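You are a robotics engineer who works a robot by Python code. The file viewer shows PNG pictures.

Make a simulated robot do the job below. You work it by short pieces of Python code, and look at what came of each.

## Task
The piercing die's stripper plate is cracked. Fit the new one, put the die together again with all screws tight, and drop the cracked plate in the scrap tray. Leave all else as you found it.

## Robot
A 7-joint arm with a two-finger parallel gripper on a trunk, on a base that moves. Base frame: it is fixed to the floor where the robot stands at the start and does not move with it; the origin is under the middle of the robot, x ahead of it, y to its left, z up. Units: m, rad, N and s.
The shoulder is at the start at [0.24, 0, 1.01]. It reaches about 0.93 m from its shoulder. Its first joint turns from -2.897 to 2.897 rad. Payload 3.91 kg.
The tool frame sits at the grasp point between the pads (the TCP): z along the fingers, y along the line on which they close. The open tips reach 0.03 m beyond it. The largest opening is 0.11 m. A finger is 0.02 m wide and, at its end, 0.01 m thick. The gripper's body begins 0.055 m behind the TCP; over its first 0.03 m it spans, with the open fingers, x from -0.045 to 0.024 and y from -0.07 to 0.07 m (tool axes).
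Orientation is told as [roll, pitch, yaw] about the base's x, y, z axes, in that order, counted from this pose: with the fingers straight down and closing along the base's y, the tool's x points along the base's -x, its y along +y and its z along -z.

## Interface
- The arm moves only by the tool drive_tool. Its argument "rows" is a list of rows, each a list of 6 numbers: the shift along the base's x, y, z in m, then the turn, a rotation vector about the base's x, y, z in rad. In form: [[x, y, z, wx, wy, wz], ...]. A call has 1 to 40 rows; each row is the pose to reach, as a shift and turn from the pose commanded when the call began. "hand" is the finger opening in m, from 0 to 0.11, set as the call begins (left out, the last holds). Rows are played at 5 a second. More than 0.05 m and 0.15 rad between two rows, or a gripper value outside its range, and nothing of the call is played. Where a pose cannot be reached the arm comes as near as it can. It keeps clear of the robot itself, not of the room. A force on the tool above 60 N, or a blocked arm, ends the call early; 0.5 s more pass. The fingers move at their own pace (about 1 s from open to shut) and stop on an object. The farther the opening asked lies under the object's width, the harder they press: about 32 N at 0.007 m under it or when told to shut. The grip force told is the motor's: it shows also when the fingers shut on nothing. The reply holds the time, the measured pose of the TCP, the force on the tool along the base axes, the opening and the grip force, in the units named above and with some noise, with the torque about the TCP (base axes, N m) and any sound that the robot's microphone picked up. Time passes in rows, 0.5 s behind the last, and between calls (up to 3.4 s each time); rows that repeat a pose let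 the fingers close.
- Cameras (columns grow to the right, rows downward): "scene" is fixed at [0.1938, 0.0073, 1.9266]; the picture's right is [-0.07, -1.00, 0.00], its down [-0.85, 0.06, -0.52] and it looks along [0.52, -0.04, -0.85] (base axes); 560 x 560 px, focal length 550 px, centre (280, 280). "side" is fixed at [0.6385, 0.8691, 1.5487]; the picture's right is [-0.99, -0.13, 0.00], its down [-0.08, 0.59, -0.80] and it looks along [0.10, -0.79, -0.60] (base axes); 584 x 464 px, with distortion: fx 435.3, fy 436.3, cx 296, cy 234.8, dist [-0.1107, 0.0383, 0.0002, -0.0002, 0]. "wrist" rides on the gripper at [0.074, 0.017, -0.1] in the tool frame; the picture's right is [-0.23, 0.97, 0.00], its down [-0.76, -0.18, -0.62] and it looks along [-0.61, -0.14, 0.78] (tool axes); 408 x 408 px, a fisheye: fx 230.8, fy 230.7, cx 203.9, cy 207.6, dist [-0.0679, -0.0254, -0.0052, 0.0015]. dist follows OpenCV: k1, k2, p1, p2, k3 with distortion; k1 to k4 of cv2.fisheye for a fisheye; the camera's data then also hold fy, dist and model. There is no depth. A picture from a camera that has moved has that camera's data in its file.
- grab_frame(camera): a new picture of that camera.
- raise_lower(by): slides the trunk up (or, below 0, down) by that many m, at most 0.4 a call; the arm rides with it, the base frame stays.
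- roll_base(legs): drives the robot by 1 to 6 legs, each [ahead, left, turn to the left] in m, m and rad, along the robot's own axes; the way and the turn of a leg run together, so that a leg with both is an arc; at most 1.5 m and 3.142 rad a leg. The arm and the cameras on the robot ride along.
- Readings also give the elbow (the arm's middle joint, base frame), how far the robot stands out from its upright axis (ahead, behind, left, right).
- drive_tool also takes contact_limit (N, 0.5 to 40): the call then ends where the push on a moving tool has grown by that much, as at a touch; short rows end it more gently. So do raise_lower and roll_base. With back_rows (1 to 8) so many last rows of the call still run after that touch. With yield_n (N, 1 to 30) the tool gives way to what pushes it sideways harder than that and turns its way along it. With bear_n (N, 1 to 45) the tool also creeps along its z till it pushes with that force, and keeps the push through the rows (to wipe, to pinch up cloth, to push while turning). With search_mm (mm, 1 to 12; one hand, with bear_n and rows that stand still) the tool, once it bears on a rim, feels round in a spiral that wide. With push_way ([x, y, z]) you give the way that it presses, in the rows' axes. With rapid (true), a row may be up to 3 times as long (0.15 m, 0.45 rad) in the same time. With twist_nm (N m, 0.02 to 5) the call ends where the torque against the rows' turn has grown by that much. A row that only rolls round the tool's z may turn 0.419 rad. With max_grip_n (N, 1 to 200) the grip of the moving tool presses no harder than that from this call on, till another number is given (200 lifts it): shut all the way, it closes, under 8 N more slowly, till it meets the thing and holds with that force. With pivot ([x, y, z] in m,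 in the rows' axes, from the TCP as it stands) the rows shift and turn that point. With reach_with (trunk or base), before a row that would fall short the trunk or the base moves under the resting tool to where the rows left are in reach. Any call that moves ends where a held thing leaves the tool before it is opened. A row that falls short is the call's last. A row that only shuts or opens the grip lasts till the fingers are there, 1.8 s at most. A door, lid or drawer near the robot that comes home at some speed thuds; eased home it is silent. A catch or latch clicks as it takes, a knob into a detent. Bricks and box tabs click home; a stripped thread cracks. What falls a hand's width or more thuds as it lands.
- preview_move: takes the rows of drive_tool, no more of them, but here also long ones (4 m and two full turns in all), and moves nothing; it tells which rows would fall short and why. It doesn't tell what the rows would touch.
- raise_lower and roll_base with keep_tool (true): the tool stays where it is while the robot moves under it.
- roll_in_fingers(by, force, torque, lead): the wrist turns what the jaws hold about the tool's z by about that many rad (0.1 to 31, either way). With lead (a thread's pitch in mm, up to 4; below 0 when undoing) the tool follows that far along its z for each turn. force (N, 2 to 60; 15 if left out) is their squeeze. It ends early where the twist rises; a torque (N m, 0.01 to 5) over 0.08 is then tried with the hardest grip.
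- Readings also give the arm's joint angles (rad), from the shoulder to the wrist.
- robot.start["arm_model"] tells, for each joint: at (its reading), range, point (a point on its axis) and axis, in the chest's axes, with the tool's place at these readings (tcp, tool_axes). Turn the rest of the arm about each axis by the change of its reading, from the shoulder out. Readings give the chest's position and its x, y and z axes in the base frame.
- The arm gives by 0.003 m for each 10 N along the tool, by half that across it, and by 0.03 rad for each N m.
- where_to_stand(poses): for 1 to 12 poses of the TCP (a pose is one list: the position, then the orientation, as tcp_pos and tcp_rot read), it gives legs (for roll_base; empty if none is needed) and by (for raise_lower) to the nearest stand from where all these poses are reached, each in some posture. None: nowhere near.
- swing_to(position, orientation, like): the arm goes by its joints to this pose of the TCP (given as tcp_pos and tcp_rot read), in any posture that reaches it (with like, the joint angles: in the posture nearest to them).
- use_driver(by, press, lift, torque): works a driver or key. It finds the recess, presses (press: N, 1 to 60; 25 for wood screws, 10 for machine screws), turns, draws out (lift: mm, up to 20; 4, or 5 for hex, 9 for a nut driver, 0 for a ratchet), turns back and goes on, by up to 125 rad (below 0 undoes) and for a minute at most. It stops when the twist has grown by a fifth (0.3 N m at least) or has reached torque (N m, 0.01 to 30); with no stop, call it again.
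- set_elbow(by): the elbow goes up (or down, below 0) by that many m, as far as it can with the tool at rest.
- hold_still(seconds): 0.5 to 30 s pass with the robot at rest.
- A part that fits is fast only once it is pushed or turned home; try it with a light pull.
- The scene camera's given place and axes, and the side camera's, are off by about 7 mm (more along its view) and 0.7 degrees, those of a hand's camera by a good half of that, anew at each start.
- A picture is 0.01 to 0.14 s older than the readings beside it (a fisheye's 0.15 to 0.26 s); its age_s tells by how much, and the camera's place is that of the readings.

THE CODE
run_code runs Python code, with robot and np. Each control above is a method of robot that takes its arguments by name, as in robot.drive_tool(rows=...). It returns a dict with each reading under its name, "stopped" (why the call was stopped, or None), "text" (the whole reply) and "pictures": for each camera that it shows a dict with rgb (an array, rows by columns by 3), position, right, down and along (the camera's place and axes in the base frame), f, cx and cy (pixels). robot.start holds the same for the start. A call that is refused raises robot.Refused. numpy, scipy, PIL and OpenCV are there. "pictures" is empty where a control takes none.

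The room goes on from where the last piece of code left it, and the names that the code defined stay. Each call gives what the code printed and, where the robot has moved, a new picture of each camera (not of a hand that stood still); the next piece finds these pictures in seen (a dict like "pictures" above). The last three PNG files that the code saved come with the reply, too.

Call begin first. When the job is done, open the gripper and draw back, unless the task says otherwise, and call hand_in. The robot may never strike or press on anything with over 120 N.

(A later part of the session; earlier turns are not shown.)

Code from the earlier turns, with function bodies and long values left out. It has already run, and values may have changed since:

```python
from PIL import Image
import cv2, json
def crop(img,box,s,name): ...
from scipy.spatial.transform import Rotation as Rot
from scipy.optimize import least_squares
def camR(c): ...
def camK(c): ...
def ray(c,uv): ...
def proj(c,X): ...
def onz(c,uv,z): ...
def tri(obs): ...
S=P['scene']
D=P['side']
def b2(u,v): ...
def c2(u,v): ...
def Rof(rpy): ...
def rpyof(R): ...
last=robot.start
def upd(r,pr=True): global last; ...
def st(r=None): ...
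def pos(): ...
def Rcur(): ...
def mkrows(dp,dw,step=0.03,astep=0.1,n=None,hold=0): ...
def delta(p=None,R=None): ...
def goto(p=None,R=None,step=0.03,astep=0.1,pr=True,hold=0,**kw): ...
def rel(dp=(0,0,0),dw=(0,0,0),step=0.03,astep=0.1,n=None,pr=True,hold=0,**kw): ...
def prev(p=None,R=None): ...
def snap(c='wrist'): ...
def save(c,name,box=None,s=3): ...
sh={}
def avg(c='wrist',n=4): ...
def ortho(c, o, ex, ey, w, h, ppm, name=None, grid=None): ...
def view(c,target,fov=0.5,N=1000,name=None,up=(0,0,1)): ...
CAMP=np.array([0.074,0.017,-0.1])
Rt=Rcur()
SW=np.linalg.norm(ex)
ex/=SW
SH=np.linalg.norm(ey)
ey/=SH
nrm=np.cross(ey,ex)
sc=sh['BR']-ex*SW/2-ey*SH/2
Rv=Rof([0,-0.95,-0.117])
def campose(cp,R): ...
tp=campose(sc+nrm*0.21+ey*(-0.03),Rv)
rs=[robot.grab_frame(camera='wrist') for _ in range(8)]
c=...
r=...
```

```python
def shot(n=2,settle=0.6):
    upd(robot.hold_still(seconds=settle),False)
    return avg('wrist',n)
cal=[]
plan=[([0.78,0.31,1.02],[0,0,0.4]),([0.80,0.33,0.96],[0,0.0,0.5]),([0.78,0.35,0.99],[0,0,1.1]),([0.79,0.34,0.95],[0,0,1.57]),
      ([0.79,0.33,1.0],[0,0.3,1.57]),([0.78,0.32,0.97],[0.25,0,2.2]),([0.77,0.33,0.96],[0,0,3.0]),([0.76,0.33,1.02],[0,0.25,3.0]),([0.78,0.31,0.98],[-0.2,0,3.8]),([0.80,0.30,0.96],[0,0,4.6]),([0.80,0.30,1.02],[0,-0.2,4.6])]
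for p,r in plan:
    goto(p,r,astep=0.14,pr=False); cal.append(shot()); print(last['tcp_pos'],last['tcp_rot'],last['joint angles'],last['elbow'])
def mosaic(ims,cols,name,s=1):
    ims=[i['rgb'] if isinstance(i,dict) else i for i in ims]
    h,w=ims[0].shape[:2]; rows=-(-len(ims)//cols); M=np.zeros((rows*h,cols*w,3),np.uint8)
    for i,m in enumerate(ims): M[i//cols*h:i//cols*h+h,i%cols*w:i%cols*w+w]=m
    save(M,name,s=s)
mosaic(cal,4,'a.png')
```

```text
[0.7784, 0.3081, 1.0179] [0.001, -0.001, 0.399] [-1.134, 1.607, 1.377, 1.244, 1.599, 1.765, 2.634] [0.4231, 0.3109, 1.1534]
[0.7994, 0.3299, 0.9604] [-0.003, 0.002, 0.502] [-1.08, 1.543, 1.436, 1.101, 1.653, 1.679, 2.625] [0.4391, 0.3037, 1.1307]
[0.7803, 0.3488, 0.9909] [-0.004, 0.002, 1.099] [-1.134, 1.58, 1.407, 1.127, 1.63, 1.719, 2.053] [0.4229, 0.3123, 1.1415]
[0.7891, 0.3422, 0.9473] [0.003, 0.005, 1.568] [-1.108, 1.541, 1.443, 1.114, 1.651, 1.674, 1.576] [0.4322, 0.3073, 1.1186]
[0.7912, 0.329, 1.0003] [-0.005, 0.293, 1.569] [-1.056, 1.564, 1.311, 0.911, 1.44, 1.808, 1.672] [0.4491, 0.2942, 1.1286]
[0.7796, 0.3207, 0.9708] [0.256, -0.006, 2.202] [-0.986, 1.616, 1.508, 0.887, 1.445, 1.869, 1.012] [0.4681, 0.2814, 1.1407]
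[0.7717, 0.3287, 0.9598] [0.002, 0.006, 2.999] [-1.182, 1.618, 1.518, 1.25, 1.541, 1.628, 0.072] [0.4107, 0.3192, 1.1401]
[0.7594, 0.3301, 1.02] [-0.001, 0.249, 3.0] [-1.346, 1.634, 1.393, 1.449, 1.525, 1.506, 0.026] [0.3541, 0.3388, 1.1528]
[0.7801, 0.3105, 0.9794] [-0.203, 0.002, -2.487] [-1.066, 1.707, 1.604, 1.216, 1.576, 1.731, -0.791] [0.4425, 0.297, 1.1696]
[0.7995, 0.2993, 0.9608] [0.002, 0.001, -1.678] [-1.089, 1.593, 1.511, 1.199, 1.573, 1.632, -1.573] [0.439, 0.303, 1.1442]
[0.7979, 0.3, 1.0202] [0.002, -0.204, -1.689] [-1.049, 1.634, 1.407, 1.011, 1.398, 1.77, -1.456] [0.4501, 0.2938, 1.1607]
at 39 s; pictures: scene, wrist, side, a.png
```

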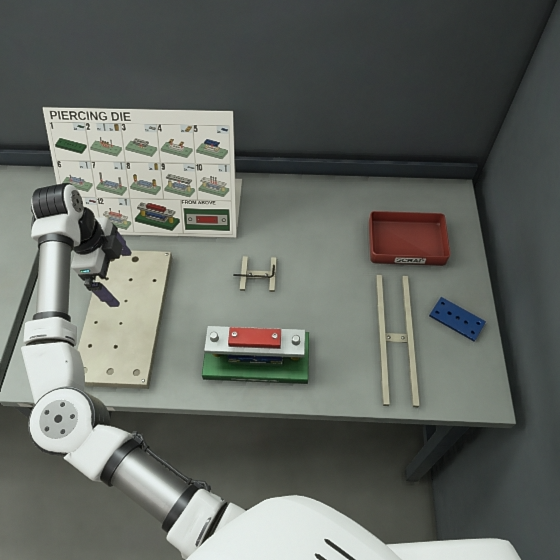

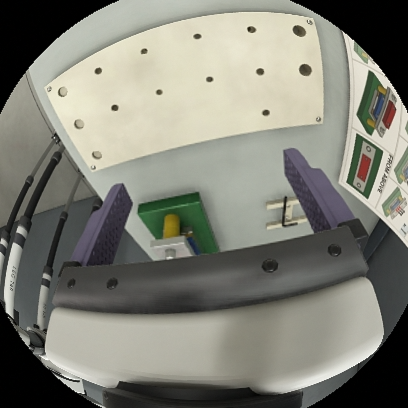

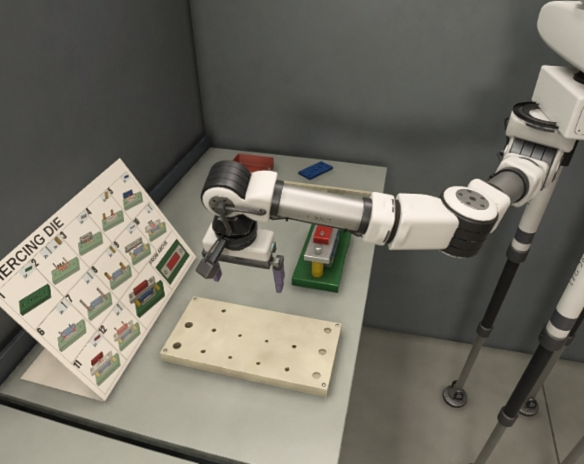

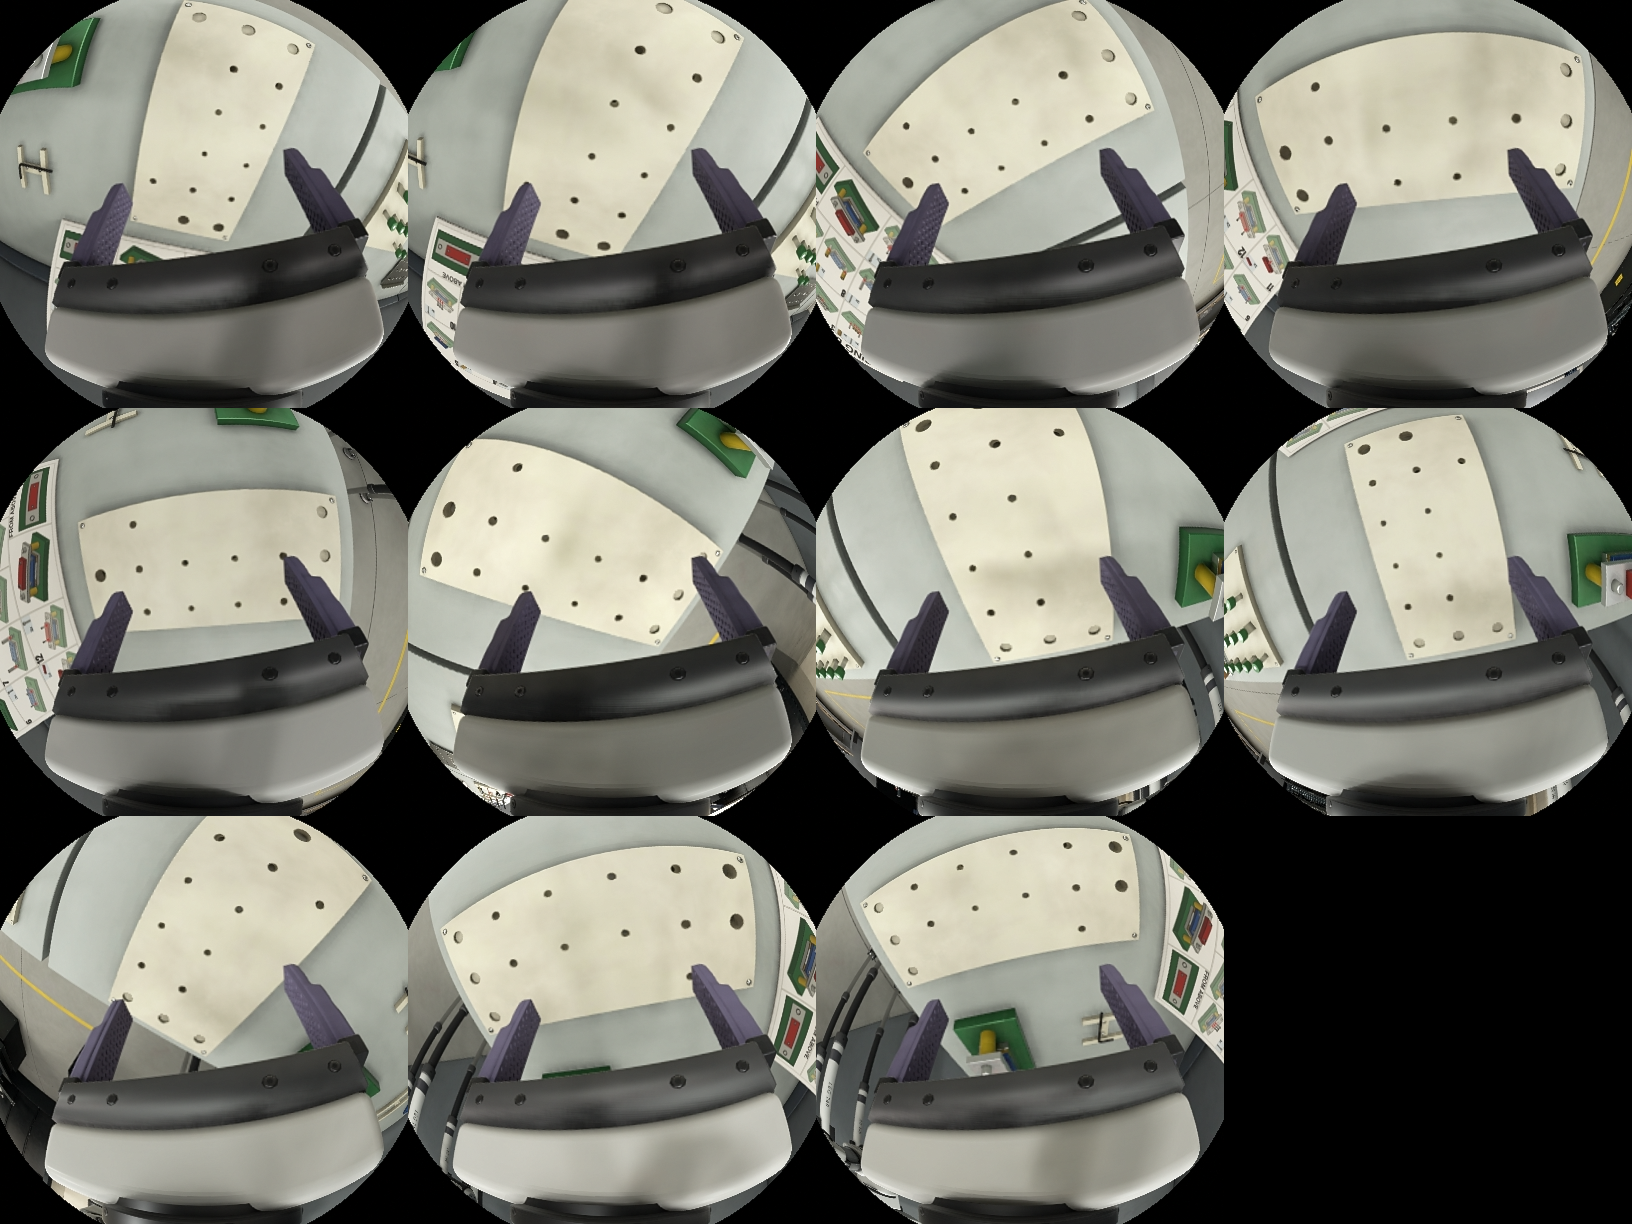

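```python
from scipy import ndimage as ndi
def blobs(c):
    g=c['rgb'].astype(float).mean(2)
    m=g<140; lab,n=ndi.label(m); out=[]
    for i in range(1,n+1):
        k=lab==i; a=k.sum()
        if a<8 or a>300: continue
        d2=ndi.binary_dilation(k,iterations=2); ring=ndi.binary_dilation(k,iterations=4)&~d2
        if np.percentile(g[ring],5)<175: continue
        bg=np.median(g[ring]); fg=np.percentile(g[k],75)
        w=np.clip((bg-g)/(bg-fg),0,1)*d2; w[w<0.12]=0
        yy,xx=np.nonzero(w); ww=w[yy,xx]
        out.append((xx@ww/ww.sum(),yy@ww/ww.sum(),ww.sum()))
    return out
pts=[];obs=[]
for ci,c in enumerate(cal):
    for u,v,a in blobs(c):
        X=onz(c,(u,v),0.857)
        if not(0.66<X[0]<0.98 and 0.2<X[1]<0.42): continue
        for j,p in enumerate(pts):
            if np.linalg.norm(p-X)<0.02: break
        else: pts.append(X); j=len(pts)-1
        obs.append((ci,j,u,v))
cnt=np.bincount([o[1] for o in obs]); print(cnt)
keep=[j for j in range(len(pts)) if cnt[j]>=4]; obs=[(a,keep.index(b),u,v) for a,b,u,v in obs if b in keep]; pts=np.array(pts)[keep]
def corr(c,x):
    o=dict(c); Rc=camR(c)
    o['position']=np.array(c['position'])+x[:3]@Rc
    Rn=Rot.from_rotvec(x[3:6]).as_matrix()@Rc
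    o['right'],o['down'],o['along']=Rn
    if len(x)>6: o['cx']=c['cx']+x[6]; o['cy']=c['cy']+x[7]; o['f']=c['f']*(1+x[8]); o['fy']=c['fy']*(1+x[8])
    return o
def res(x,nc):
    cc=[corr(c,x[:nc]) for c in cal]; Pp=x[nc:].reshape(-1,3)
    return np.concatenate([proj(cc[a],Pp[b])-[u,v] for a,b,u,v in obs])
for nc in (6,9):
    sol=least_squares(res,np.r_[np.zeros(nc),pts.ravel()],args=(nc,),loss='soft_l1',f_scale=0.3,x_scale='jac')
    r=res(sol.x,nc); print(nc,sol.x[:nc],'rms',r.std(),len(obs)); print(sol.x[nc:].reshape(-1,3))
    J=sol.jac; print('sd',np.sqrt(np.diag(np.linalg.inv(J.T@J)))[:nc]*r.std())
    rr=r.reshape(-1,2)
    print([np.round(rr[[o[0]==i for o in obs]].mean(0),2).tolist() for i in range(len(cal))])
    if nc==6: XC=sol.x[:6].copy(); HOLES=sol.x[6:].reshape(-1,3).copy()
```

```text
[10 10 11 11 11 10  9 11 10 11  8]
6 [ 0.0024 -0.003  -0.0065  0.0062  0.0089 -0.0147] rms 0.5764883333711212 112
[[0.705  0.331  0.8606]
 [0.7126 0.3871 0.8601]
 [0.7621 0.3236 0.8604]
 [0.7697 0.3797 0.8601]
 [0.8195 0.316  0.8599]
 [0.827  0.3722 0.8596]
 [0.8696 0.2522 0.8588]
 [0.8768 0.3084 0.8599]
 [0.8841 0.3644 0.86  ]
 [0.9335 0.3011 0.8604]
 [0.9413 0.3567 0.86  ]]
sd [0.0009 0.0007 0.0011 0.0026 0.0039 0.0054]
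[[0.42, 0.27], [0.48, 0.43], [-0.05, -0.55], [-0.85, -0.35], [0.01, -0.3], [0.14, -0.48], [-0.33, -0.26], [-0.21, 0.35], [0.46, 0.5], [0.26, 0.1], [-0.63, -0.15]]
9 [ 0.002  -0.0044 -0.0012  0.0014  0.0025 -0.0167  1.1407 -2.2365 -0.0195] rms 0.5714305585204857 112
[[0.7052 0.331  0.8607]
 [0.7126 0.3872 0.8599]
 [0.7622 0.3236 0.8605]
 [0.7698 0.3795 0.8602]
 [0.8193 0.316  0.8603]
 [0.8268 0.372  0.8601]
 [0.8694 0.2523 0.8592]
 [0.8765 0.3083 0.8601]
 [0.884  0.3644 0.8602]
 [0.9344 0.3008 0.8597]
 [0.9423 0.357  0.8593]]
sd [0.0008 0.0011 0.0029 0.006  0.0067 0.0051 1.2145 1.9394 0.0108]
[[0.31, 0.22], [0.56, 0.37], [-0.06, -0.53], [-0.85, -0.31], [0.01, -0.31], [0.2, -0.38], [-0.23, -0.29], [-0.19, 0.44], [0.56, 0.47], [0.33, -0.01], [-0.6, -0.05]]
at 39 s; pictures: none, as the robot has not moved
```

```python
for c in cal: print((np.array(c['position'])-c['tcp'])@c['R'], (camR(c)@c['R'])[2],(camR(c)@c['R'])[0])
def corr2(c,x):
    o=corr(c,x[:6]); W=Rot.from_rotvec(x[6:9]).as_matrix()
    o['position']=c['tcp']+W@(o['position']-c['tcp'])
    o['right'],o['down'],o['along']=camR(o)@W.T
    return o
def res2(x):
    cc=[corr2(c,x[:9]) for c in cal]; Pp=x[9:].reshape(-1,3)
    return np.concatenate([proj(cc[a],Pp[b])-[u,v] for a,b,u,v in obs])
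sol=least_squares(res2,np.r_[np.zeros(9),pts.ravel()],loss='soft_l1',f_scale=0.3,x_scale='jac')
r=res2(sol.x); print(sol.x[:9],r.std()); print(sol.x[9:].reshape(-1,3))
rr=r.reshape(-1,2)
print([np.round(rr[[o[0]==i for o in obs]].mean(0),2).tolist() for i in range(len(cal))])
# per-view free poses
for i,c in enumerate(cal):
    ob=[o for o in obs if o[0]==i]
    f=lambda x: np.concatenate([proj(corr(c,x),HOLES[b])-[u,v] for a,b,u,v in ob])
    s=least_squares(f,XC,x_scale='jac'); print(i,s.x,f(s.x).std())
```

```text
[ 0.0752  0.0168 -0.1013] [-0.6067 -0.1426  0.7821] [-0.2279  0.9737  0.0007]
[ 0.0742  0.0174 -0.0988] [-0.6047 -0.143   0.7835] [-0.2297  0.9733  0.0004]
[ 0.0718  0.018  -0.1005] [-0.607  -0.1417  0.782 ] [-0.2283  0.9736 -0.0008]
[ 0.0736  0.0176 -0.1001] [-0.608  -0.1436  0.7808] [-0.2291  0.9734  0.0006]
[ 0.0728  0.0172 -0.0997] [-0.6074 -0.1408  0.7818] [-0.2289  0.9735 -0.0026]
[ 0.0729  0.0177 -0.1004] [-0.605  -0.1433  0.7832] [-0.2291  0.9734  0.0011]
[ 0.0728  0.0169 -0.1009] [-0.6067 -0.1414  0.7823] [-0.2267  0.9739  0.0002]
[ 0.073   0.017  -0.0998] [-0.6067 -0.1414  0.7823] [-0.2246  0.9745  0.0019]
[ 0.0728  0.0167 -0.0984] [-0.607  -0.1416  0.7821] [-0.2258  0.9742  0.0011]
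[ 0.0731  0.016  -0.1011] [-0.6073 -0.1401  0.7821] [-0.2269  0.9739 -0.0017]
[ 0.0733  0.0168 -0.1007] [-0.609  -0.1416  0.7805] [-0.2265  0.974   0.0001]
[ 0.0026 -0.0034 -0.006   0.0055  0.0119 -0.0201  0.0103  0.0136 -0.0025] 0.5382915949669205
[[0.703  0.333  0.86  ]
 [0.7112 0.3893 0.8601]
 [0.7604 0.325  0.859 ]
 [0.7685 0.3813 0.8592]
 [0.818  0.3169 0.8576]
 [0.8259 0.3733 0.8581]
 [0.8677 0.2524 0.8551]
 [0.8754 0.3088 0.8569]
 [0.8832 0.3651 0.8576]
 [0.9323 0.3009 0.8565]
 [0.9409 0.3568 0.8565]]
[[0.14, 0.42], [0.74, 0.16], [-0.2, -0.3], [-0.42, -0.23], [0.03, -0.3], [0.13, -0.24], [-0.48, -0.02], [-0.04, 0.05], [0.65, 0.3], [-0.02, -0.03], [-0.34, -0.14]]
0 [ 0.0031 -0.0027 -0.0065  0.0064  0.0098 -0.0151] 0.10263490610944935
1 [ 0.0038 -0.0021 -0.0058  0.0036  0.0119 -0.01  ] 0.12517390465101905
2 [ 0.0027 -0.0036 -0.0061  0.005   0.0099 -0.0124] 0.11074048137555757
3 [ 0.0018 -0.0025 -0.0047 -0.0007  0.0112 -0.0126] 0.12870719610393763
4 [ 0.0028 -0.0009 -0.008  -0.002   0.01   -0.0159] 0.10135147849919147
5 [ 0.0011 -0.0018 -0.0061 -0.0017  0.0038 -0.0182] 0.10285114154433796
6 [ 0.0032  0.0002 -0.0057 -0.0082  0.0146 -0.015 ] 0.9630227789363095
7 [ 0.0003 -0.0005 -0.0077  0.0019  0.0034 -0.0189] 0.13322632730278575
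8 [ 0.0031 -0.0016 -0.0079  0.0062  0.0101 -0.0133] 0.11752015477672188
9 [ 0.0034 -0.0027 -0.0047  0.0016  0.0117 -0.0134] 0.10860391101146244
10 [ 0.0046 -0.0008 -0.0056 -0.0037  0.0184 -0.0092] 0.11077455462516465
at 39 s; pictures: none, as the robot has not moved
```

```python
MP=np.mean([(np.array(c['position'])-c['tcp'])@c['R'] for c in cal],0)
MR=np.mean([camR(c)@c['R'] for c in cal],0); u_,_,v_=np.linalg.svd(MR); MR=u_@v_
print(MP,MR)
def blend(c,a,b):
    o=dict(c); o['position']=(1-a)*np.array(c['position'])+a*(c['tcp']+c['R']@MP)
    M=(1-b)*camR(c)+b*MR@c['R'].T; u_,_,v_=np.linalg.svd(M); o['right'],o['down'],o['along']=u_@v_
    return o
obs=[o for o in obs if not(o[0]==6 and o[1]==9)]
for a,b in [(0,0),(.5,.5),(1,1),(1,0),(0,1)]:
    cb=[blend(c,a,b) for c in cal]
    def res3(x):
        cc=[corr(c,x[:6]) for c in cb]; Pp=x[6:].reshape(-1,3)
        return np.concatenate([proj(cc[i],Pp[j])-[u,v] for i,j,u,v in obs])
    sol=least_squares(res3,np.r_[XC,HOLES.ravel()],loss='soft_l1',f_scale=0.3,x_scale='jac')
    r=res3(sol.x); print(a,b,sol.x[:6],r.std(),np.median(abs(r)),sol.x[6:].reshape(-1,3).mean(0))
```

```text
[ 0.0732  0.0171 -0.1002] [[-0.2276  0.9738  0.0001]
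 [-0.7615 -0.1779 -0.6232]
 [-0.6069 -0.1419  0.782 ]]
0 0 [ 0.0021 -0.0031 -0.0063  0.0063  0.0081 -0.0152] 0.49397592969761656 0.33318569025490774 [0.8274 0.3356 0.8601]
0.5 0.5 [ 0.0016 -0.0025 -0.0036  0.0039  0.0046 -0.0091] 0.3842296490765419 0.23409204638583958 [0.8265 0.3356 0.8636]
1 1 [ 0.001  -0.0023 -0.0014  0.0022  0.0013 -0.0045] 0.41417156505914327 0.24858679216963253 [0.8259 0.3355 0.8659]
1 0 [ 0.0012 -0.0025 -0.0026  0.0026  0.0036 -0.0087] 0.4150270913275015 0.2549234162098557 [0.8266 0.3355 0.864 ]
0 1 [ 0.0015 -0.0028 -0.0046  0.0056  0.0038 -0.0087] 0.5108848747696552 0.3061729717433366 [0.8264 0.3357 0.8627]
at 39 s; pictures: none, as the robot has not moved
```

```python
goto([0.80,0.33,0.94],[0,0,4.6],pr=False)
goto([0.80,0.33,0.94],[0,0,3.1],astep=0.14,pr=False)
goto([0.80,0.33,0.94],[0,0,1.57],astep=0.14)
def match(c,H,tol=6):
    out=[]; uv=proj(c,H)
    for u,v,a in blobs(c):
        d=np.linalg.norm(uv-[u,v],axis=1); j=d.argmin()
        if d[j]<tol: out.append((j,u,v))
    return out
rep=[]
for d in [(0.01,0,0),(-0.01,0,0),(0,0.01,0),(0,-0.01,0),(0,0,0.01),(0,0,-0.01),(0.01,0,0),(0.01,0,0)]:
    rel(d,pr=False); rel(-np.array(d),pr=False); c=shot(); rep.append(c)
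    m=match(corr(c,XC),HOLES); 
    if len(rep)==1: ref={j:(u,v) for j,u,v in m}
    print(d,last['tcp_pos'],last['tcp_rot'],np.array(c['position']),np.mean([np.array((u,v))-ref[j] for j,u,v in m if j in ref],0))
```

```text
t 44.8 pos [0.7997, 0.3312, 0.9391] rot [0.002, 0.005, 1.568] F [0.4, -0.6, 0.4] T [0.02, -0.05, -0.01] w 0.1101 g 0.0 stop: None
   >> joints allow a turn about the tool's z of: [1.396, -4.538]
(0.01, 0, 0) [0.8004, 0.3301, 0.9387] [0.003, 0.006, 1.571] [0.7819 0.2579 1.0393] [0. 0.]
(-0.01, 0, 0) [0.7981, 0.3322, 0.9382] [0.003, 0.006, 1.571] [0.7816 0.2578 1.0386] [-0.5429  0.1588]
(0, 0.01, 0) [0.7999, 0.3305, 0.9374] [0.003, 0.004, 1.57] [0.7821 0.2585 1.0389] [ 0.4845 -0.4988]
(0, -0.01, 0) [0.8, 0.3318, 0.9375] [0.002, 0.005, 1.571] [0.7822 0.2584 1.039 ] [ 0.6088 -0.5783]
(0, 0, 0.01) [0.8013, 0.3304, 0.9367] [0.002, 0.005, 1.571] [0.7821 0.2582 1.0388] [1.059 0.202]
(0, 0, -0.01) [0.801, 0.3306, 0.9387] [0.002, 0.005, 1.571] [0.782  0.2586 1.0391] [ 0.8628 -0.2741]
(0.01, 0, 0) [0.7999, 0.3316, 0.9374] [0.002, 0.005, 1.571] [0.7826 0.2579 1.039 ] [-0.1801  0.1837]
(0.01, 0, 0) [0.7997, 0.3309, 0.938] [0.002, 0.005, 1.571] [0.7816 0.2575 1.0394] [0.1523 0.6258]
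at 60 s; pictures: scene, wrist, side
```

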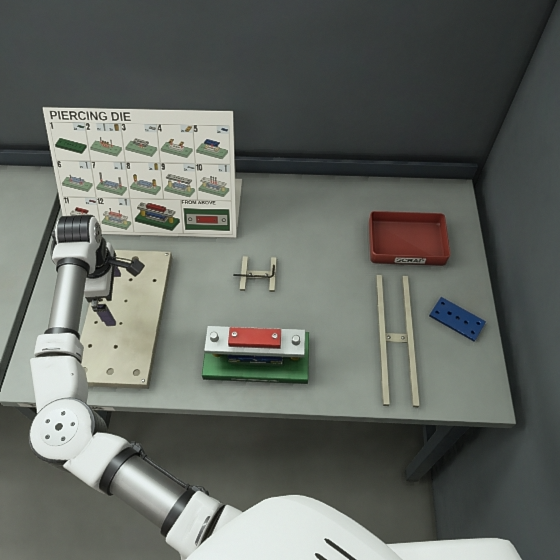

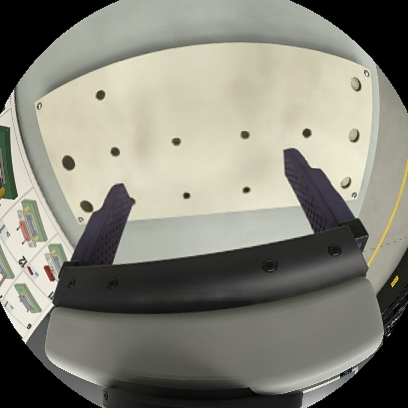

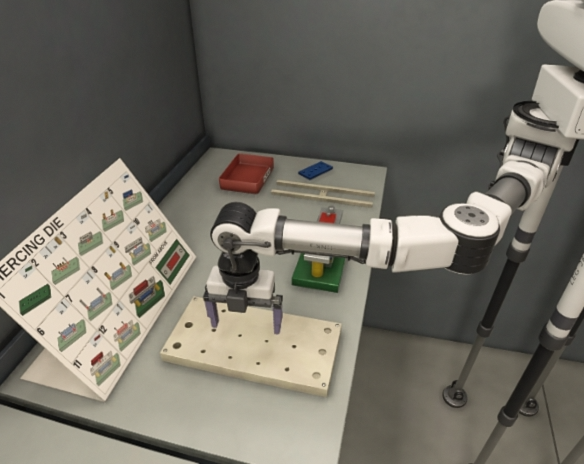

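```python
goto([0.79,0.285,0.91],[0,0,1.5708],hand=0.0,hold=5)
cclosed=shot(); save(cclosed,'a.png')
rel((0,0,-0.03),step=0.001,contact_limit=3)
upd(robot.hold_still(seconds=1)); ctouch=avg(); print(blend(ctouch,0,0)['position']-ctouch['R']@MP)
save(ctouch,'b.png')
rel((0,0,0.01))
```

```text
t 61.5 pos [0.7893, 0.284, 0.911] rot [-0.001, -0.001, 1.572] F [0.5, 0.1, -0.7] T [0.02, -0.01, 0.0] w 0.0 g 24.7 stop: None
   >> mean force: [-0.02, 0.05, -0.06]
   >> joints allow a turn about the tool's z of: [1.571, -4.363]
t 66.2 pos [0.79, 0.2859, 0.8962] rot [-0.001, -0.001, 1.572] F [0.1, 0.9, 0.4] T [0.0, 0.02, 0.0] w 0.0 g 24.9 stop: stopped in row 18: the force on the tool changed by as much as was asked; the commanded pose now lies on the row's line, as far along as the tool got
   >> joints allow a turn about the tool's z of: [1.571, -4.363]
   >> stopped in row 18: the force on the tool changed by as much as was asked; the commanded pose now lies on the row's line, as far along as the tool got
t 67.2 pos [0.79, 0.286, 0.8962] rot [-0.001, -0.001, 1.572] F [-0.3, -0.1, -0.2] T [0.0, 0.0, 0.0] w 0.0 g 24.9 stop: None
   >> mean force: [0.23, 0.11, 0.21]
[0.7905 0.2855 0.8962]
t 67.7 pos [0.7909, 0.2853, 0.9062] rot [-0.001, -0.001, 1.572] F [-0.2, 0.5, -0.3] T [-0.03, 0.02, 0.0] w 0.0 g 25.2 stop: None
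   >> joints allow a turn about the tool's z of: [1.571, -4.363]
at 68 s; pictures: scene, wrist, side, a.png, b.png
```

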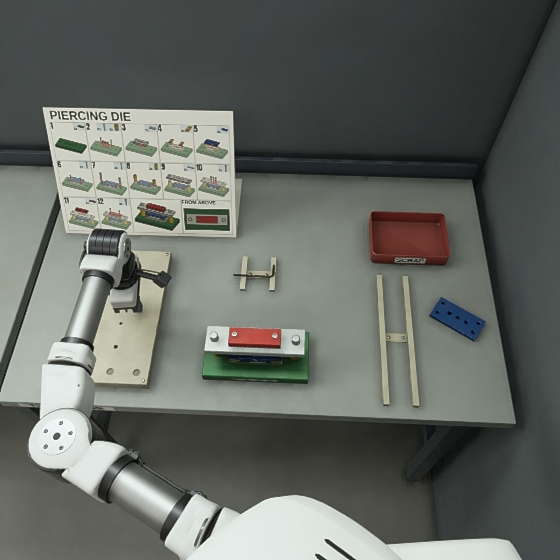

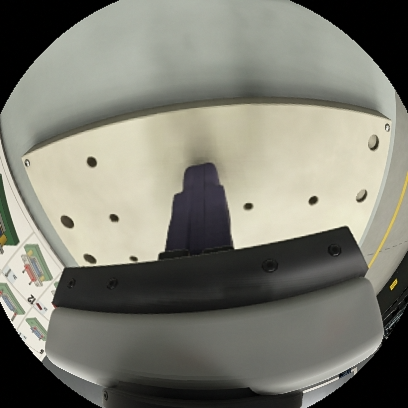

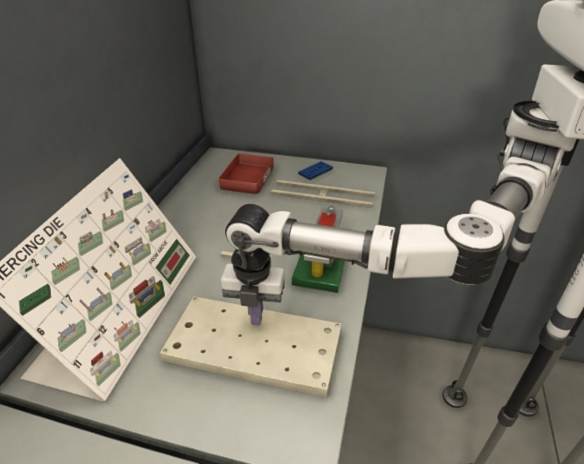

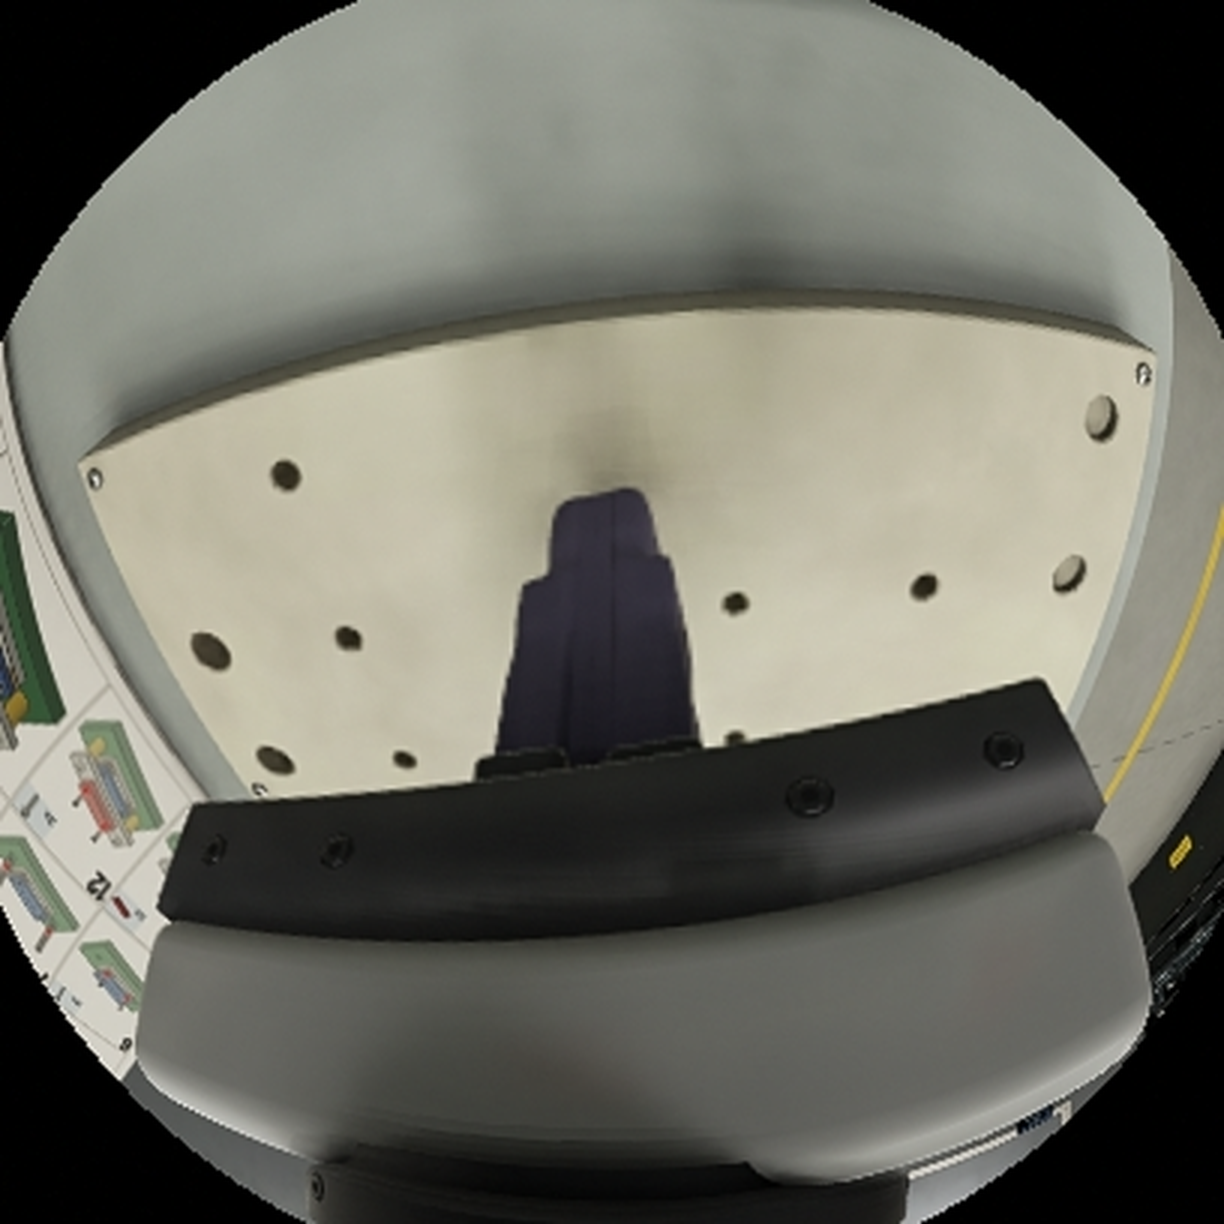

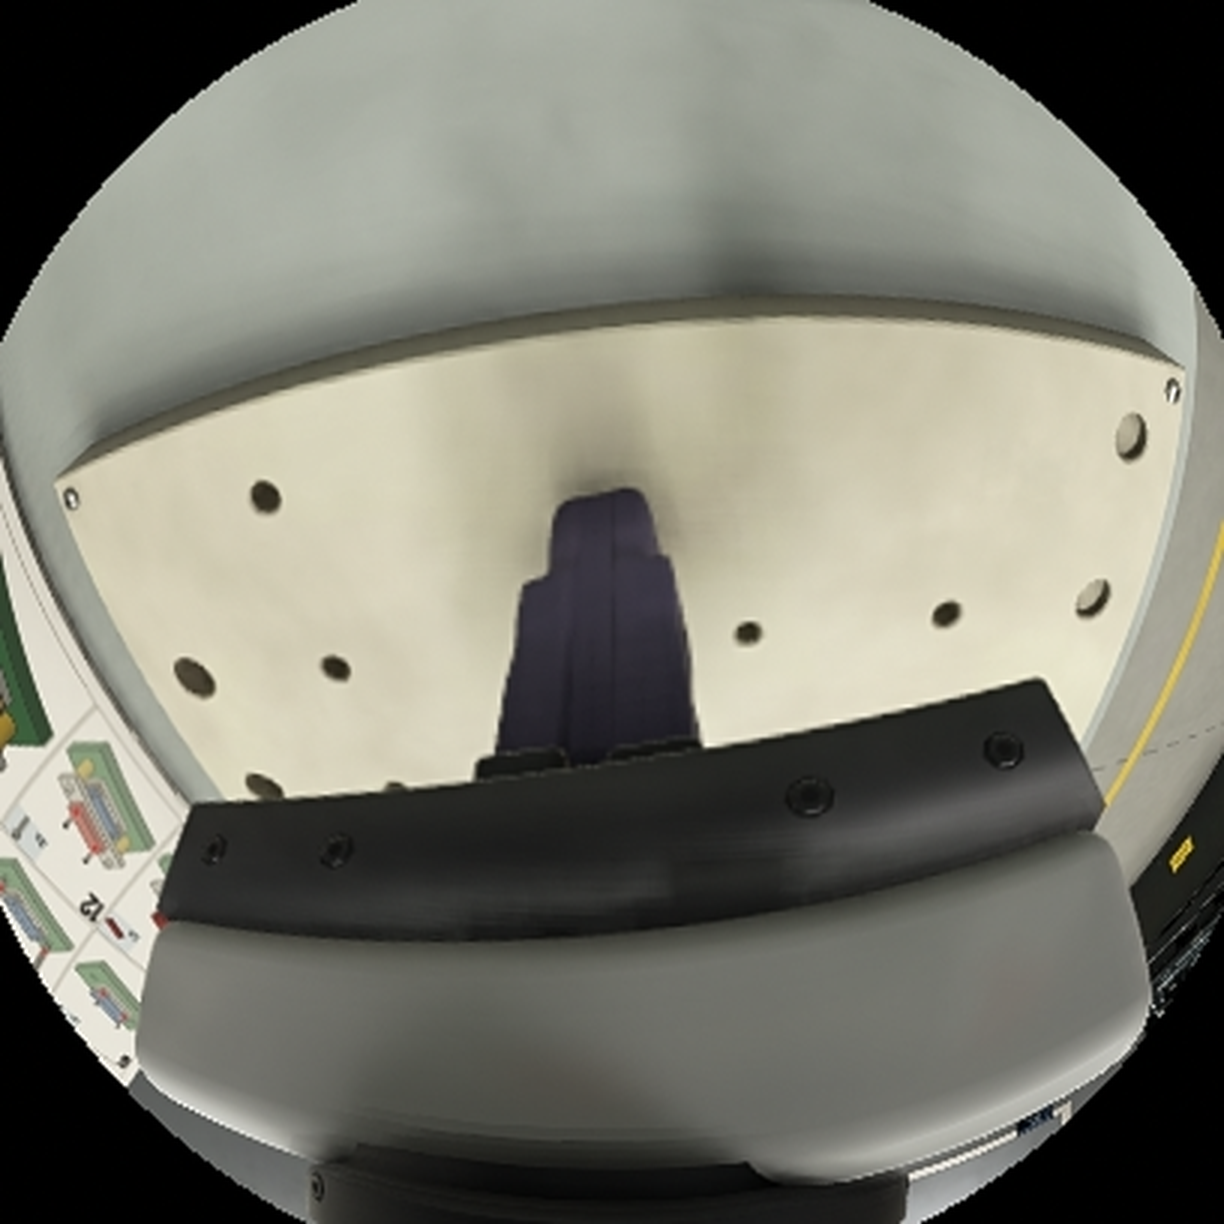

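```python
ZB=0.8657
allv=cal+rep+[cclosed,ctouch]
ob2=[]
for i,c in enumerate(allv):
    for j,u,v in match(corr(c,XC),HOLES,5): ob2.append((i,j,u,v))
ob2=[o for o in ob2 if not(o[0]==6 and o[1]==9)]
wt=np.array([0.4 if len(cal)<=o[0]<len(cal)+len(rep) else 1 for o in ob2])
out={}
for a,b in [(.5,.5),(.75,.75),(1,1),(.75,1),(.5,1)]:
    cb=[blend(c,a,b) for c in allv]
    def res3(x):
        cc=[corr(c,x[:6]) for c in cb]; Pp=np.c_[x[6:].reshape(-1,2),np.full(len(HOLES),ZB)]
        return np.concatenate([(proj(cc[i],Pp[j])-[u,v])*w for (i,j,u,v),w in zip(ob2,wt)])
    sol=least_squares(res3,np.r_[XC,HOLES[:,:2].ravel()],loss='soft_l1',f_scale=0.5,x_scale='jac')
    r=res3(sol.x); print(a,b,sol.x[:6],r.std(),np.median(abs(r)),sol.x[6:].reshape(-1,2).mean(0)); out[a,b]=sol.x
XW=out[.75,.75][:6]; HB=np.c_[out[.75,.75][6:].reshape(-1,2),np.full(len(HOLES),ZB)]; print(HB)
def fix(c):
    o=corr(blend(c,.75,.75),XW)
    o['tcp']=0.75*c['tcp']+0.25*(np.array(c['position'])-c['R']@MP)
    return o
def look(n=3,settle=0.6): return fix(shot(n,settle))
# camera in tool frame
CT=corr(dict(cal[0],position=MP,right=MR[0],down=MR[1],along=MR[2]),XW)
print(CT['position'],camR(CT))
print(proj(CT,[[0.01,0,0.03],[0.01,0.01,0.03],[0.01,-0.01,0.03],[0.01,0.055,0.03],[-0.01,0.055,0.03],[0.01,-0.055,0.03],[-0.01,-0.055,0.03]])*3+1)
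```

```text
0.5 0.5 [ 0.0007 -0.0019 -0.0028  0.0026 -0.0004 -0.0042] 0.33697150802296294 0.19680121530013678 [0.8259 0.3357]
0.75 0.75 [ 0.0008 -0.0019 -0.0027  0.0023  0.0002 -0.0045] 0.33616651119252317 0.21652643111470696 [0.826  0.3357]
1 1 [ 0.0009 -0.0019 -0.0026  0.0021  0.0008 -0.0047] 0.38411822292943426 0.25709595806781493 [0.8262 0.3356]
0.75 1 [ 0.0008 -0.0019 -0.0026  0.0022 -0.     -0.0039] 0.34883525110150987 0.20406194307066983 [0.826  0.3357]
0.5 1 [ 0.0008 -0.0019 -0.0027  0.0023 -0.0006 -0.0031] 0.3532097546181153 0.20315187603404183 [0.8258 0.3357]
[[0.7082 0.3297 0.8657]
 [0.7149 0.3839 0.8657]
 [0.7634 0.3232 0.8657]
 [0.77   0.3774 0.8657]
 [0.8187 0.3166 0.8657]
 [0.8252 0.3707 0.8657]
 [0.8673 0.2559 0.8657]
 [0.8739 0.31   0.8657]
 [0.8805 0.3641 0.8657]
 [0.9288 0.3035 0.8657]
 [0.9352 0.3574 0.8657]]
[ 0.0761  0.0186 -0.1011] [[-0.2311  0.9729 -0.0026]
 [-0.7591 -0.182  -0.625 ]
 [-0.6085 -0.1425  0.7806]]
[[597.9232 490.7432]
 [643.8229 481.2144]
 [552.8695 500.5852]
 [847.3148 445.1823]
 [852.415  522.8018]
 [370.6809 545.5018]
 [402.8724 611.081 ]]
at 68 s; pictures: none, as the robot has not moved
```

```python
goto([0.79,0.285,1.04],[0,0,1.5708],hand=0.11,pr=False)
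DV=[]
for p,r in [([0.67,0.05,1.03],[0,0,1.45]),([0.66,0.025,1.03],[0,0,3.02]),([0.67,0.0,1.03],[0,0,4.59])]:
    goto(p,r,astep=0.14,pr=False); DV.append(look()); print(last['tcp_pos'],last['tcp_rot'],last['joint angles'],last['elbow'])
goto([0.67,0.03,1.04],[0,0,2.3],astep=0.14,pr=False)
goto([0.68,0.025,1.03],[0,0,-0.12],astep=0.14,pr=False); DV.append(look())
mosaic(DV,2,'a.png',2)
```

```text
[0.6706, 0.0482, 1.0288] [0.001, 0.001, 1.45] [-1.133, 1.714, 1.391, 2.011, 1.363, 1.67, 0.789] [0.4227, 0.3053, 1.1895]
[0.6608, 0.0241, 1.03] [-0.001, -0.001, 3.014] [-1.122, 1.864, 1.464, 2.047, 1.26, 1.531, -0.808] [0.4204, 0.2943, 1.238]
[0.6711, 0.0018, 1.031] [0.001, -0.002, -1.687] [-1.054, 1.906, 1.497, 2.019, 1.239, 1.489, -2.417] [0.4384, 0.2779, 1.2537]
at 87 s; pictures: scene, wrist, side, a.png
```

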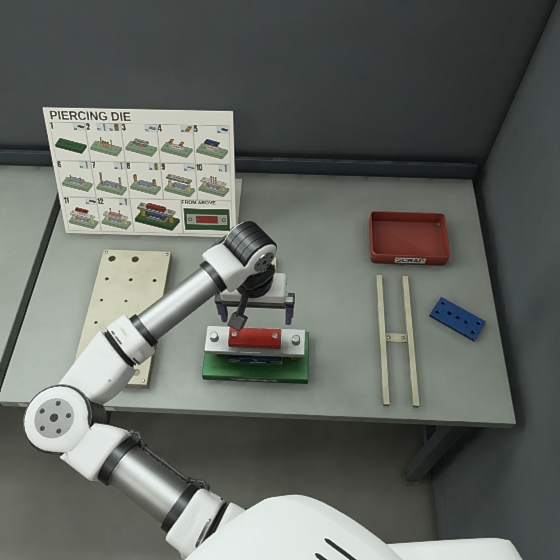

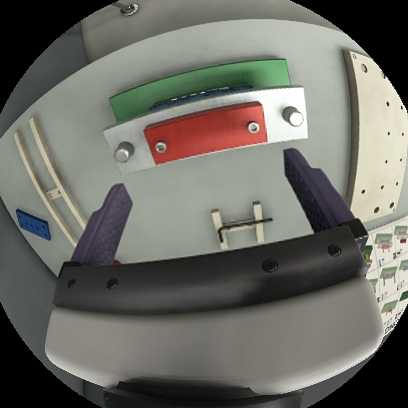

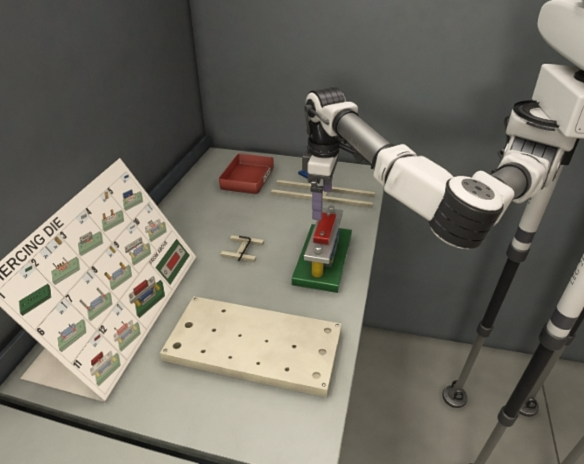

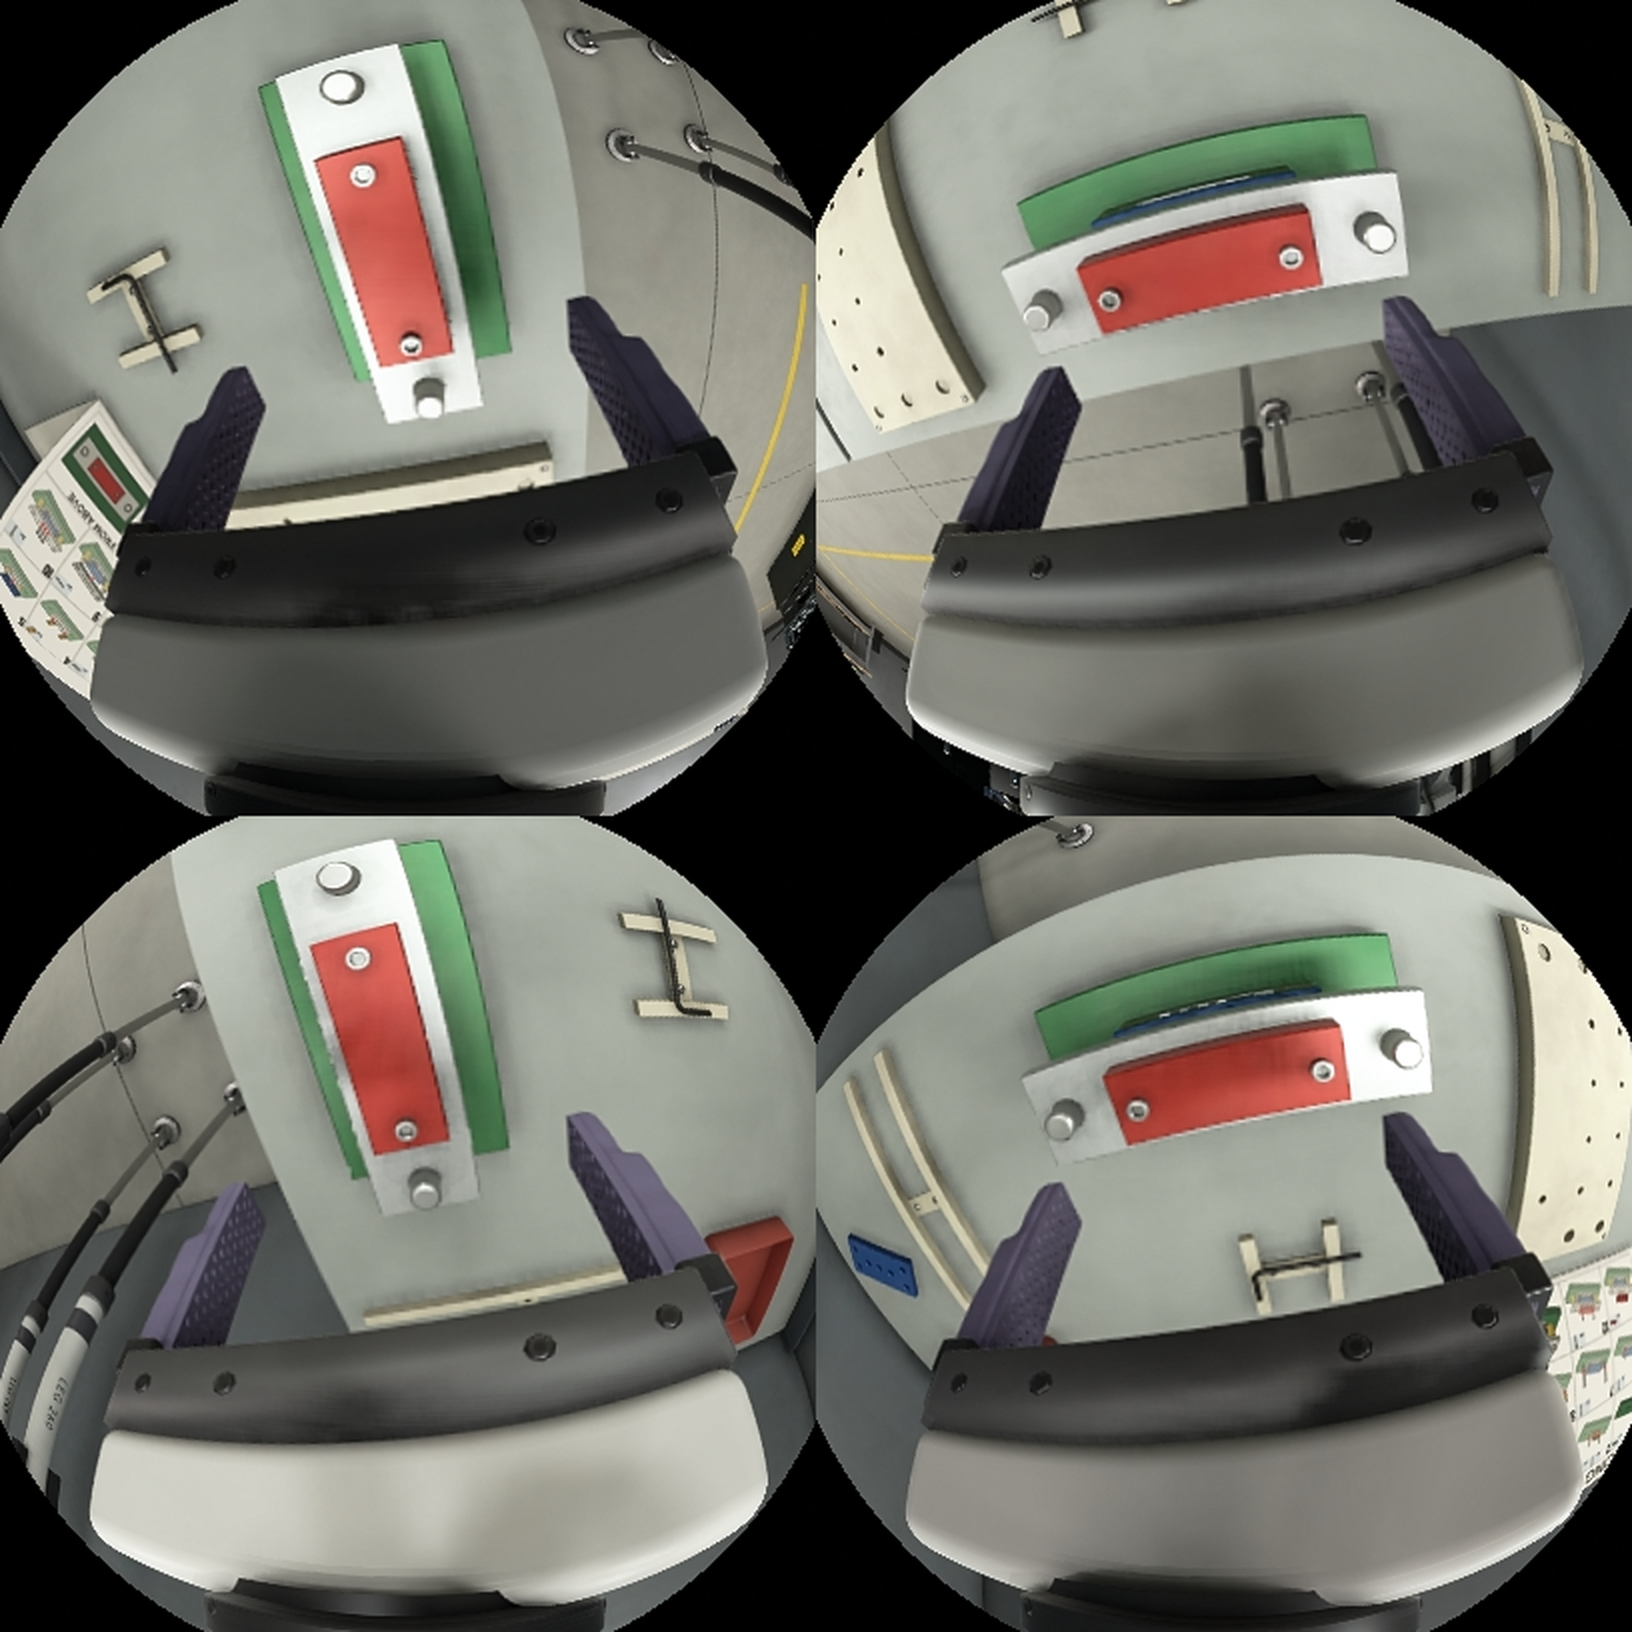

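```python
def m2(i,u,v): return (DV[i],((u-816*(i%2)+.5)/2-.5,(v-816*(i//2)+.5)/2-.5))
F={}
for n,l in dict(postL=[(428,405),(1036,318),(338,878),(1408,1053)],postR=[(341,87),(1380,237),(425,1194),(1059,1126)],
    scrL=[(411,345),(1109,300),(357,958),(1323,1071)],scrR=[(363,175),(1291,258),(406,1131),(1137,1110)],
    hNL=[(483,407),(1039,355),(275,871),(1424,991)],hFL=[(387,423),(1001,268),(394,838),(1431,1091)],
    hNR=[(398,43),(1408,274),(382,1216),(1023,1075)],hFR=[(276,78),(1396,173),(479,1197),(1058,1164)],
    rNL=[(453,353),(1103,333),(310,945),(1340,1025)],rFL=[(381,367),(1078,269),(396,922),(1350,1098)],
    rNR=[(402,137),(1322,285),(376,1154),(1104,1077)],rFR=[(316,159),(1309,210),(449,1141),(1128,1146)],
    bNL=[(511,352),None,(258,886),(1389,934)],bNR=[(444,40),None,(352,1178),(1036,1012)],bFL=[(358,381),(1018,203),(440,841),None],bFR=[(259,88),(1366,115),(509,1149),None]).items():
    X,e=tri([m2(i,*p) for i,p in enumerate(l) if p]); F[n]=X; print(n,X,np.abs(e).max())
print(np.linalg.norm(F['postL']-F['postR']),np.linalg.norm(F['scrL']-F['scrR']))
for k in 'hrb':
    print(k,np.mean([F[k+s] for s in('NL','NR','FL','FR')],0),np.linalg.norm(F[k+'NL']-F[k+'NR']),np.linalg.norm(F[k+'NL']-F[k+'FL']),np.arctan2(*(F[k+'NL']+F[k+'FL']-F[k+'NR']-F[k+'FR'])[:2]))
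Rv=Rof([0,-0.85,-0.05]); tp=campose([0.53,0.05,1.0],Rv); print(tp); prev(tp,Rv)
```

```text
postL [0.682  0.1111 0.945 ] 0.7
postR [ 0.6624 -0.0488  0.9439] 1.2
scrL [0.6769 0.0707 0.9526] 0.6
scrR [ 0.6674 -0.008   0.9532] 0.6
hNL [0.6575 0.1321 0.9306] 0.8
hFL [0.7111 0.1259 0.9287] 0.7
hNR [ 0.6332 -0.0631  0.9284] 0.6
hFR [ 0.6867 -0.0693  0.9293] 0.6
rNL [0.6611 0.0842 0.9466] 0.7
rFL [0.6953 0.0799 0.9466] 1.2
rNR [ 0.6489 -0.0172  0.9469] 1.3
rFR [ 0.6833 -0.0217  0.9476] 1.5
bNL [0.6317 0.1451 0.8669] 0.7
bNR [ 0.6062 -0.0682  0.8676] 0.8
bFL [0.738  0.1314 0.8655] 0.6
bFR [ 0.7126 -0.0823  0.8664] 0.8
0.16104444252577757 0.07923935766351833
h [0.6721 0.0314 0.9293] 0.19675131963679227 0.054054063712550726 0.12399937646516856
r [0.6721 0.0313 0.9469] 0.10211199929900634 0.034472267449079115 0.11849947097183068
b [0.6721 0.0315 0.8666] 0.21478906007495044 0.10712782369130772 0.11862327508465158
[0.653  0.0268 0.9896]
would fall short: row 6 (row 6: joint 4 at its end (1 is at the shoulder); short by 0.005 m and 0.07 rad; the last pose is in reach with the trunk moved by -0.1 m; with reach_with the robot looks for a place from which the rows are in reach)
at 87 s; pictures: scene, wrist, side
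```

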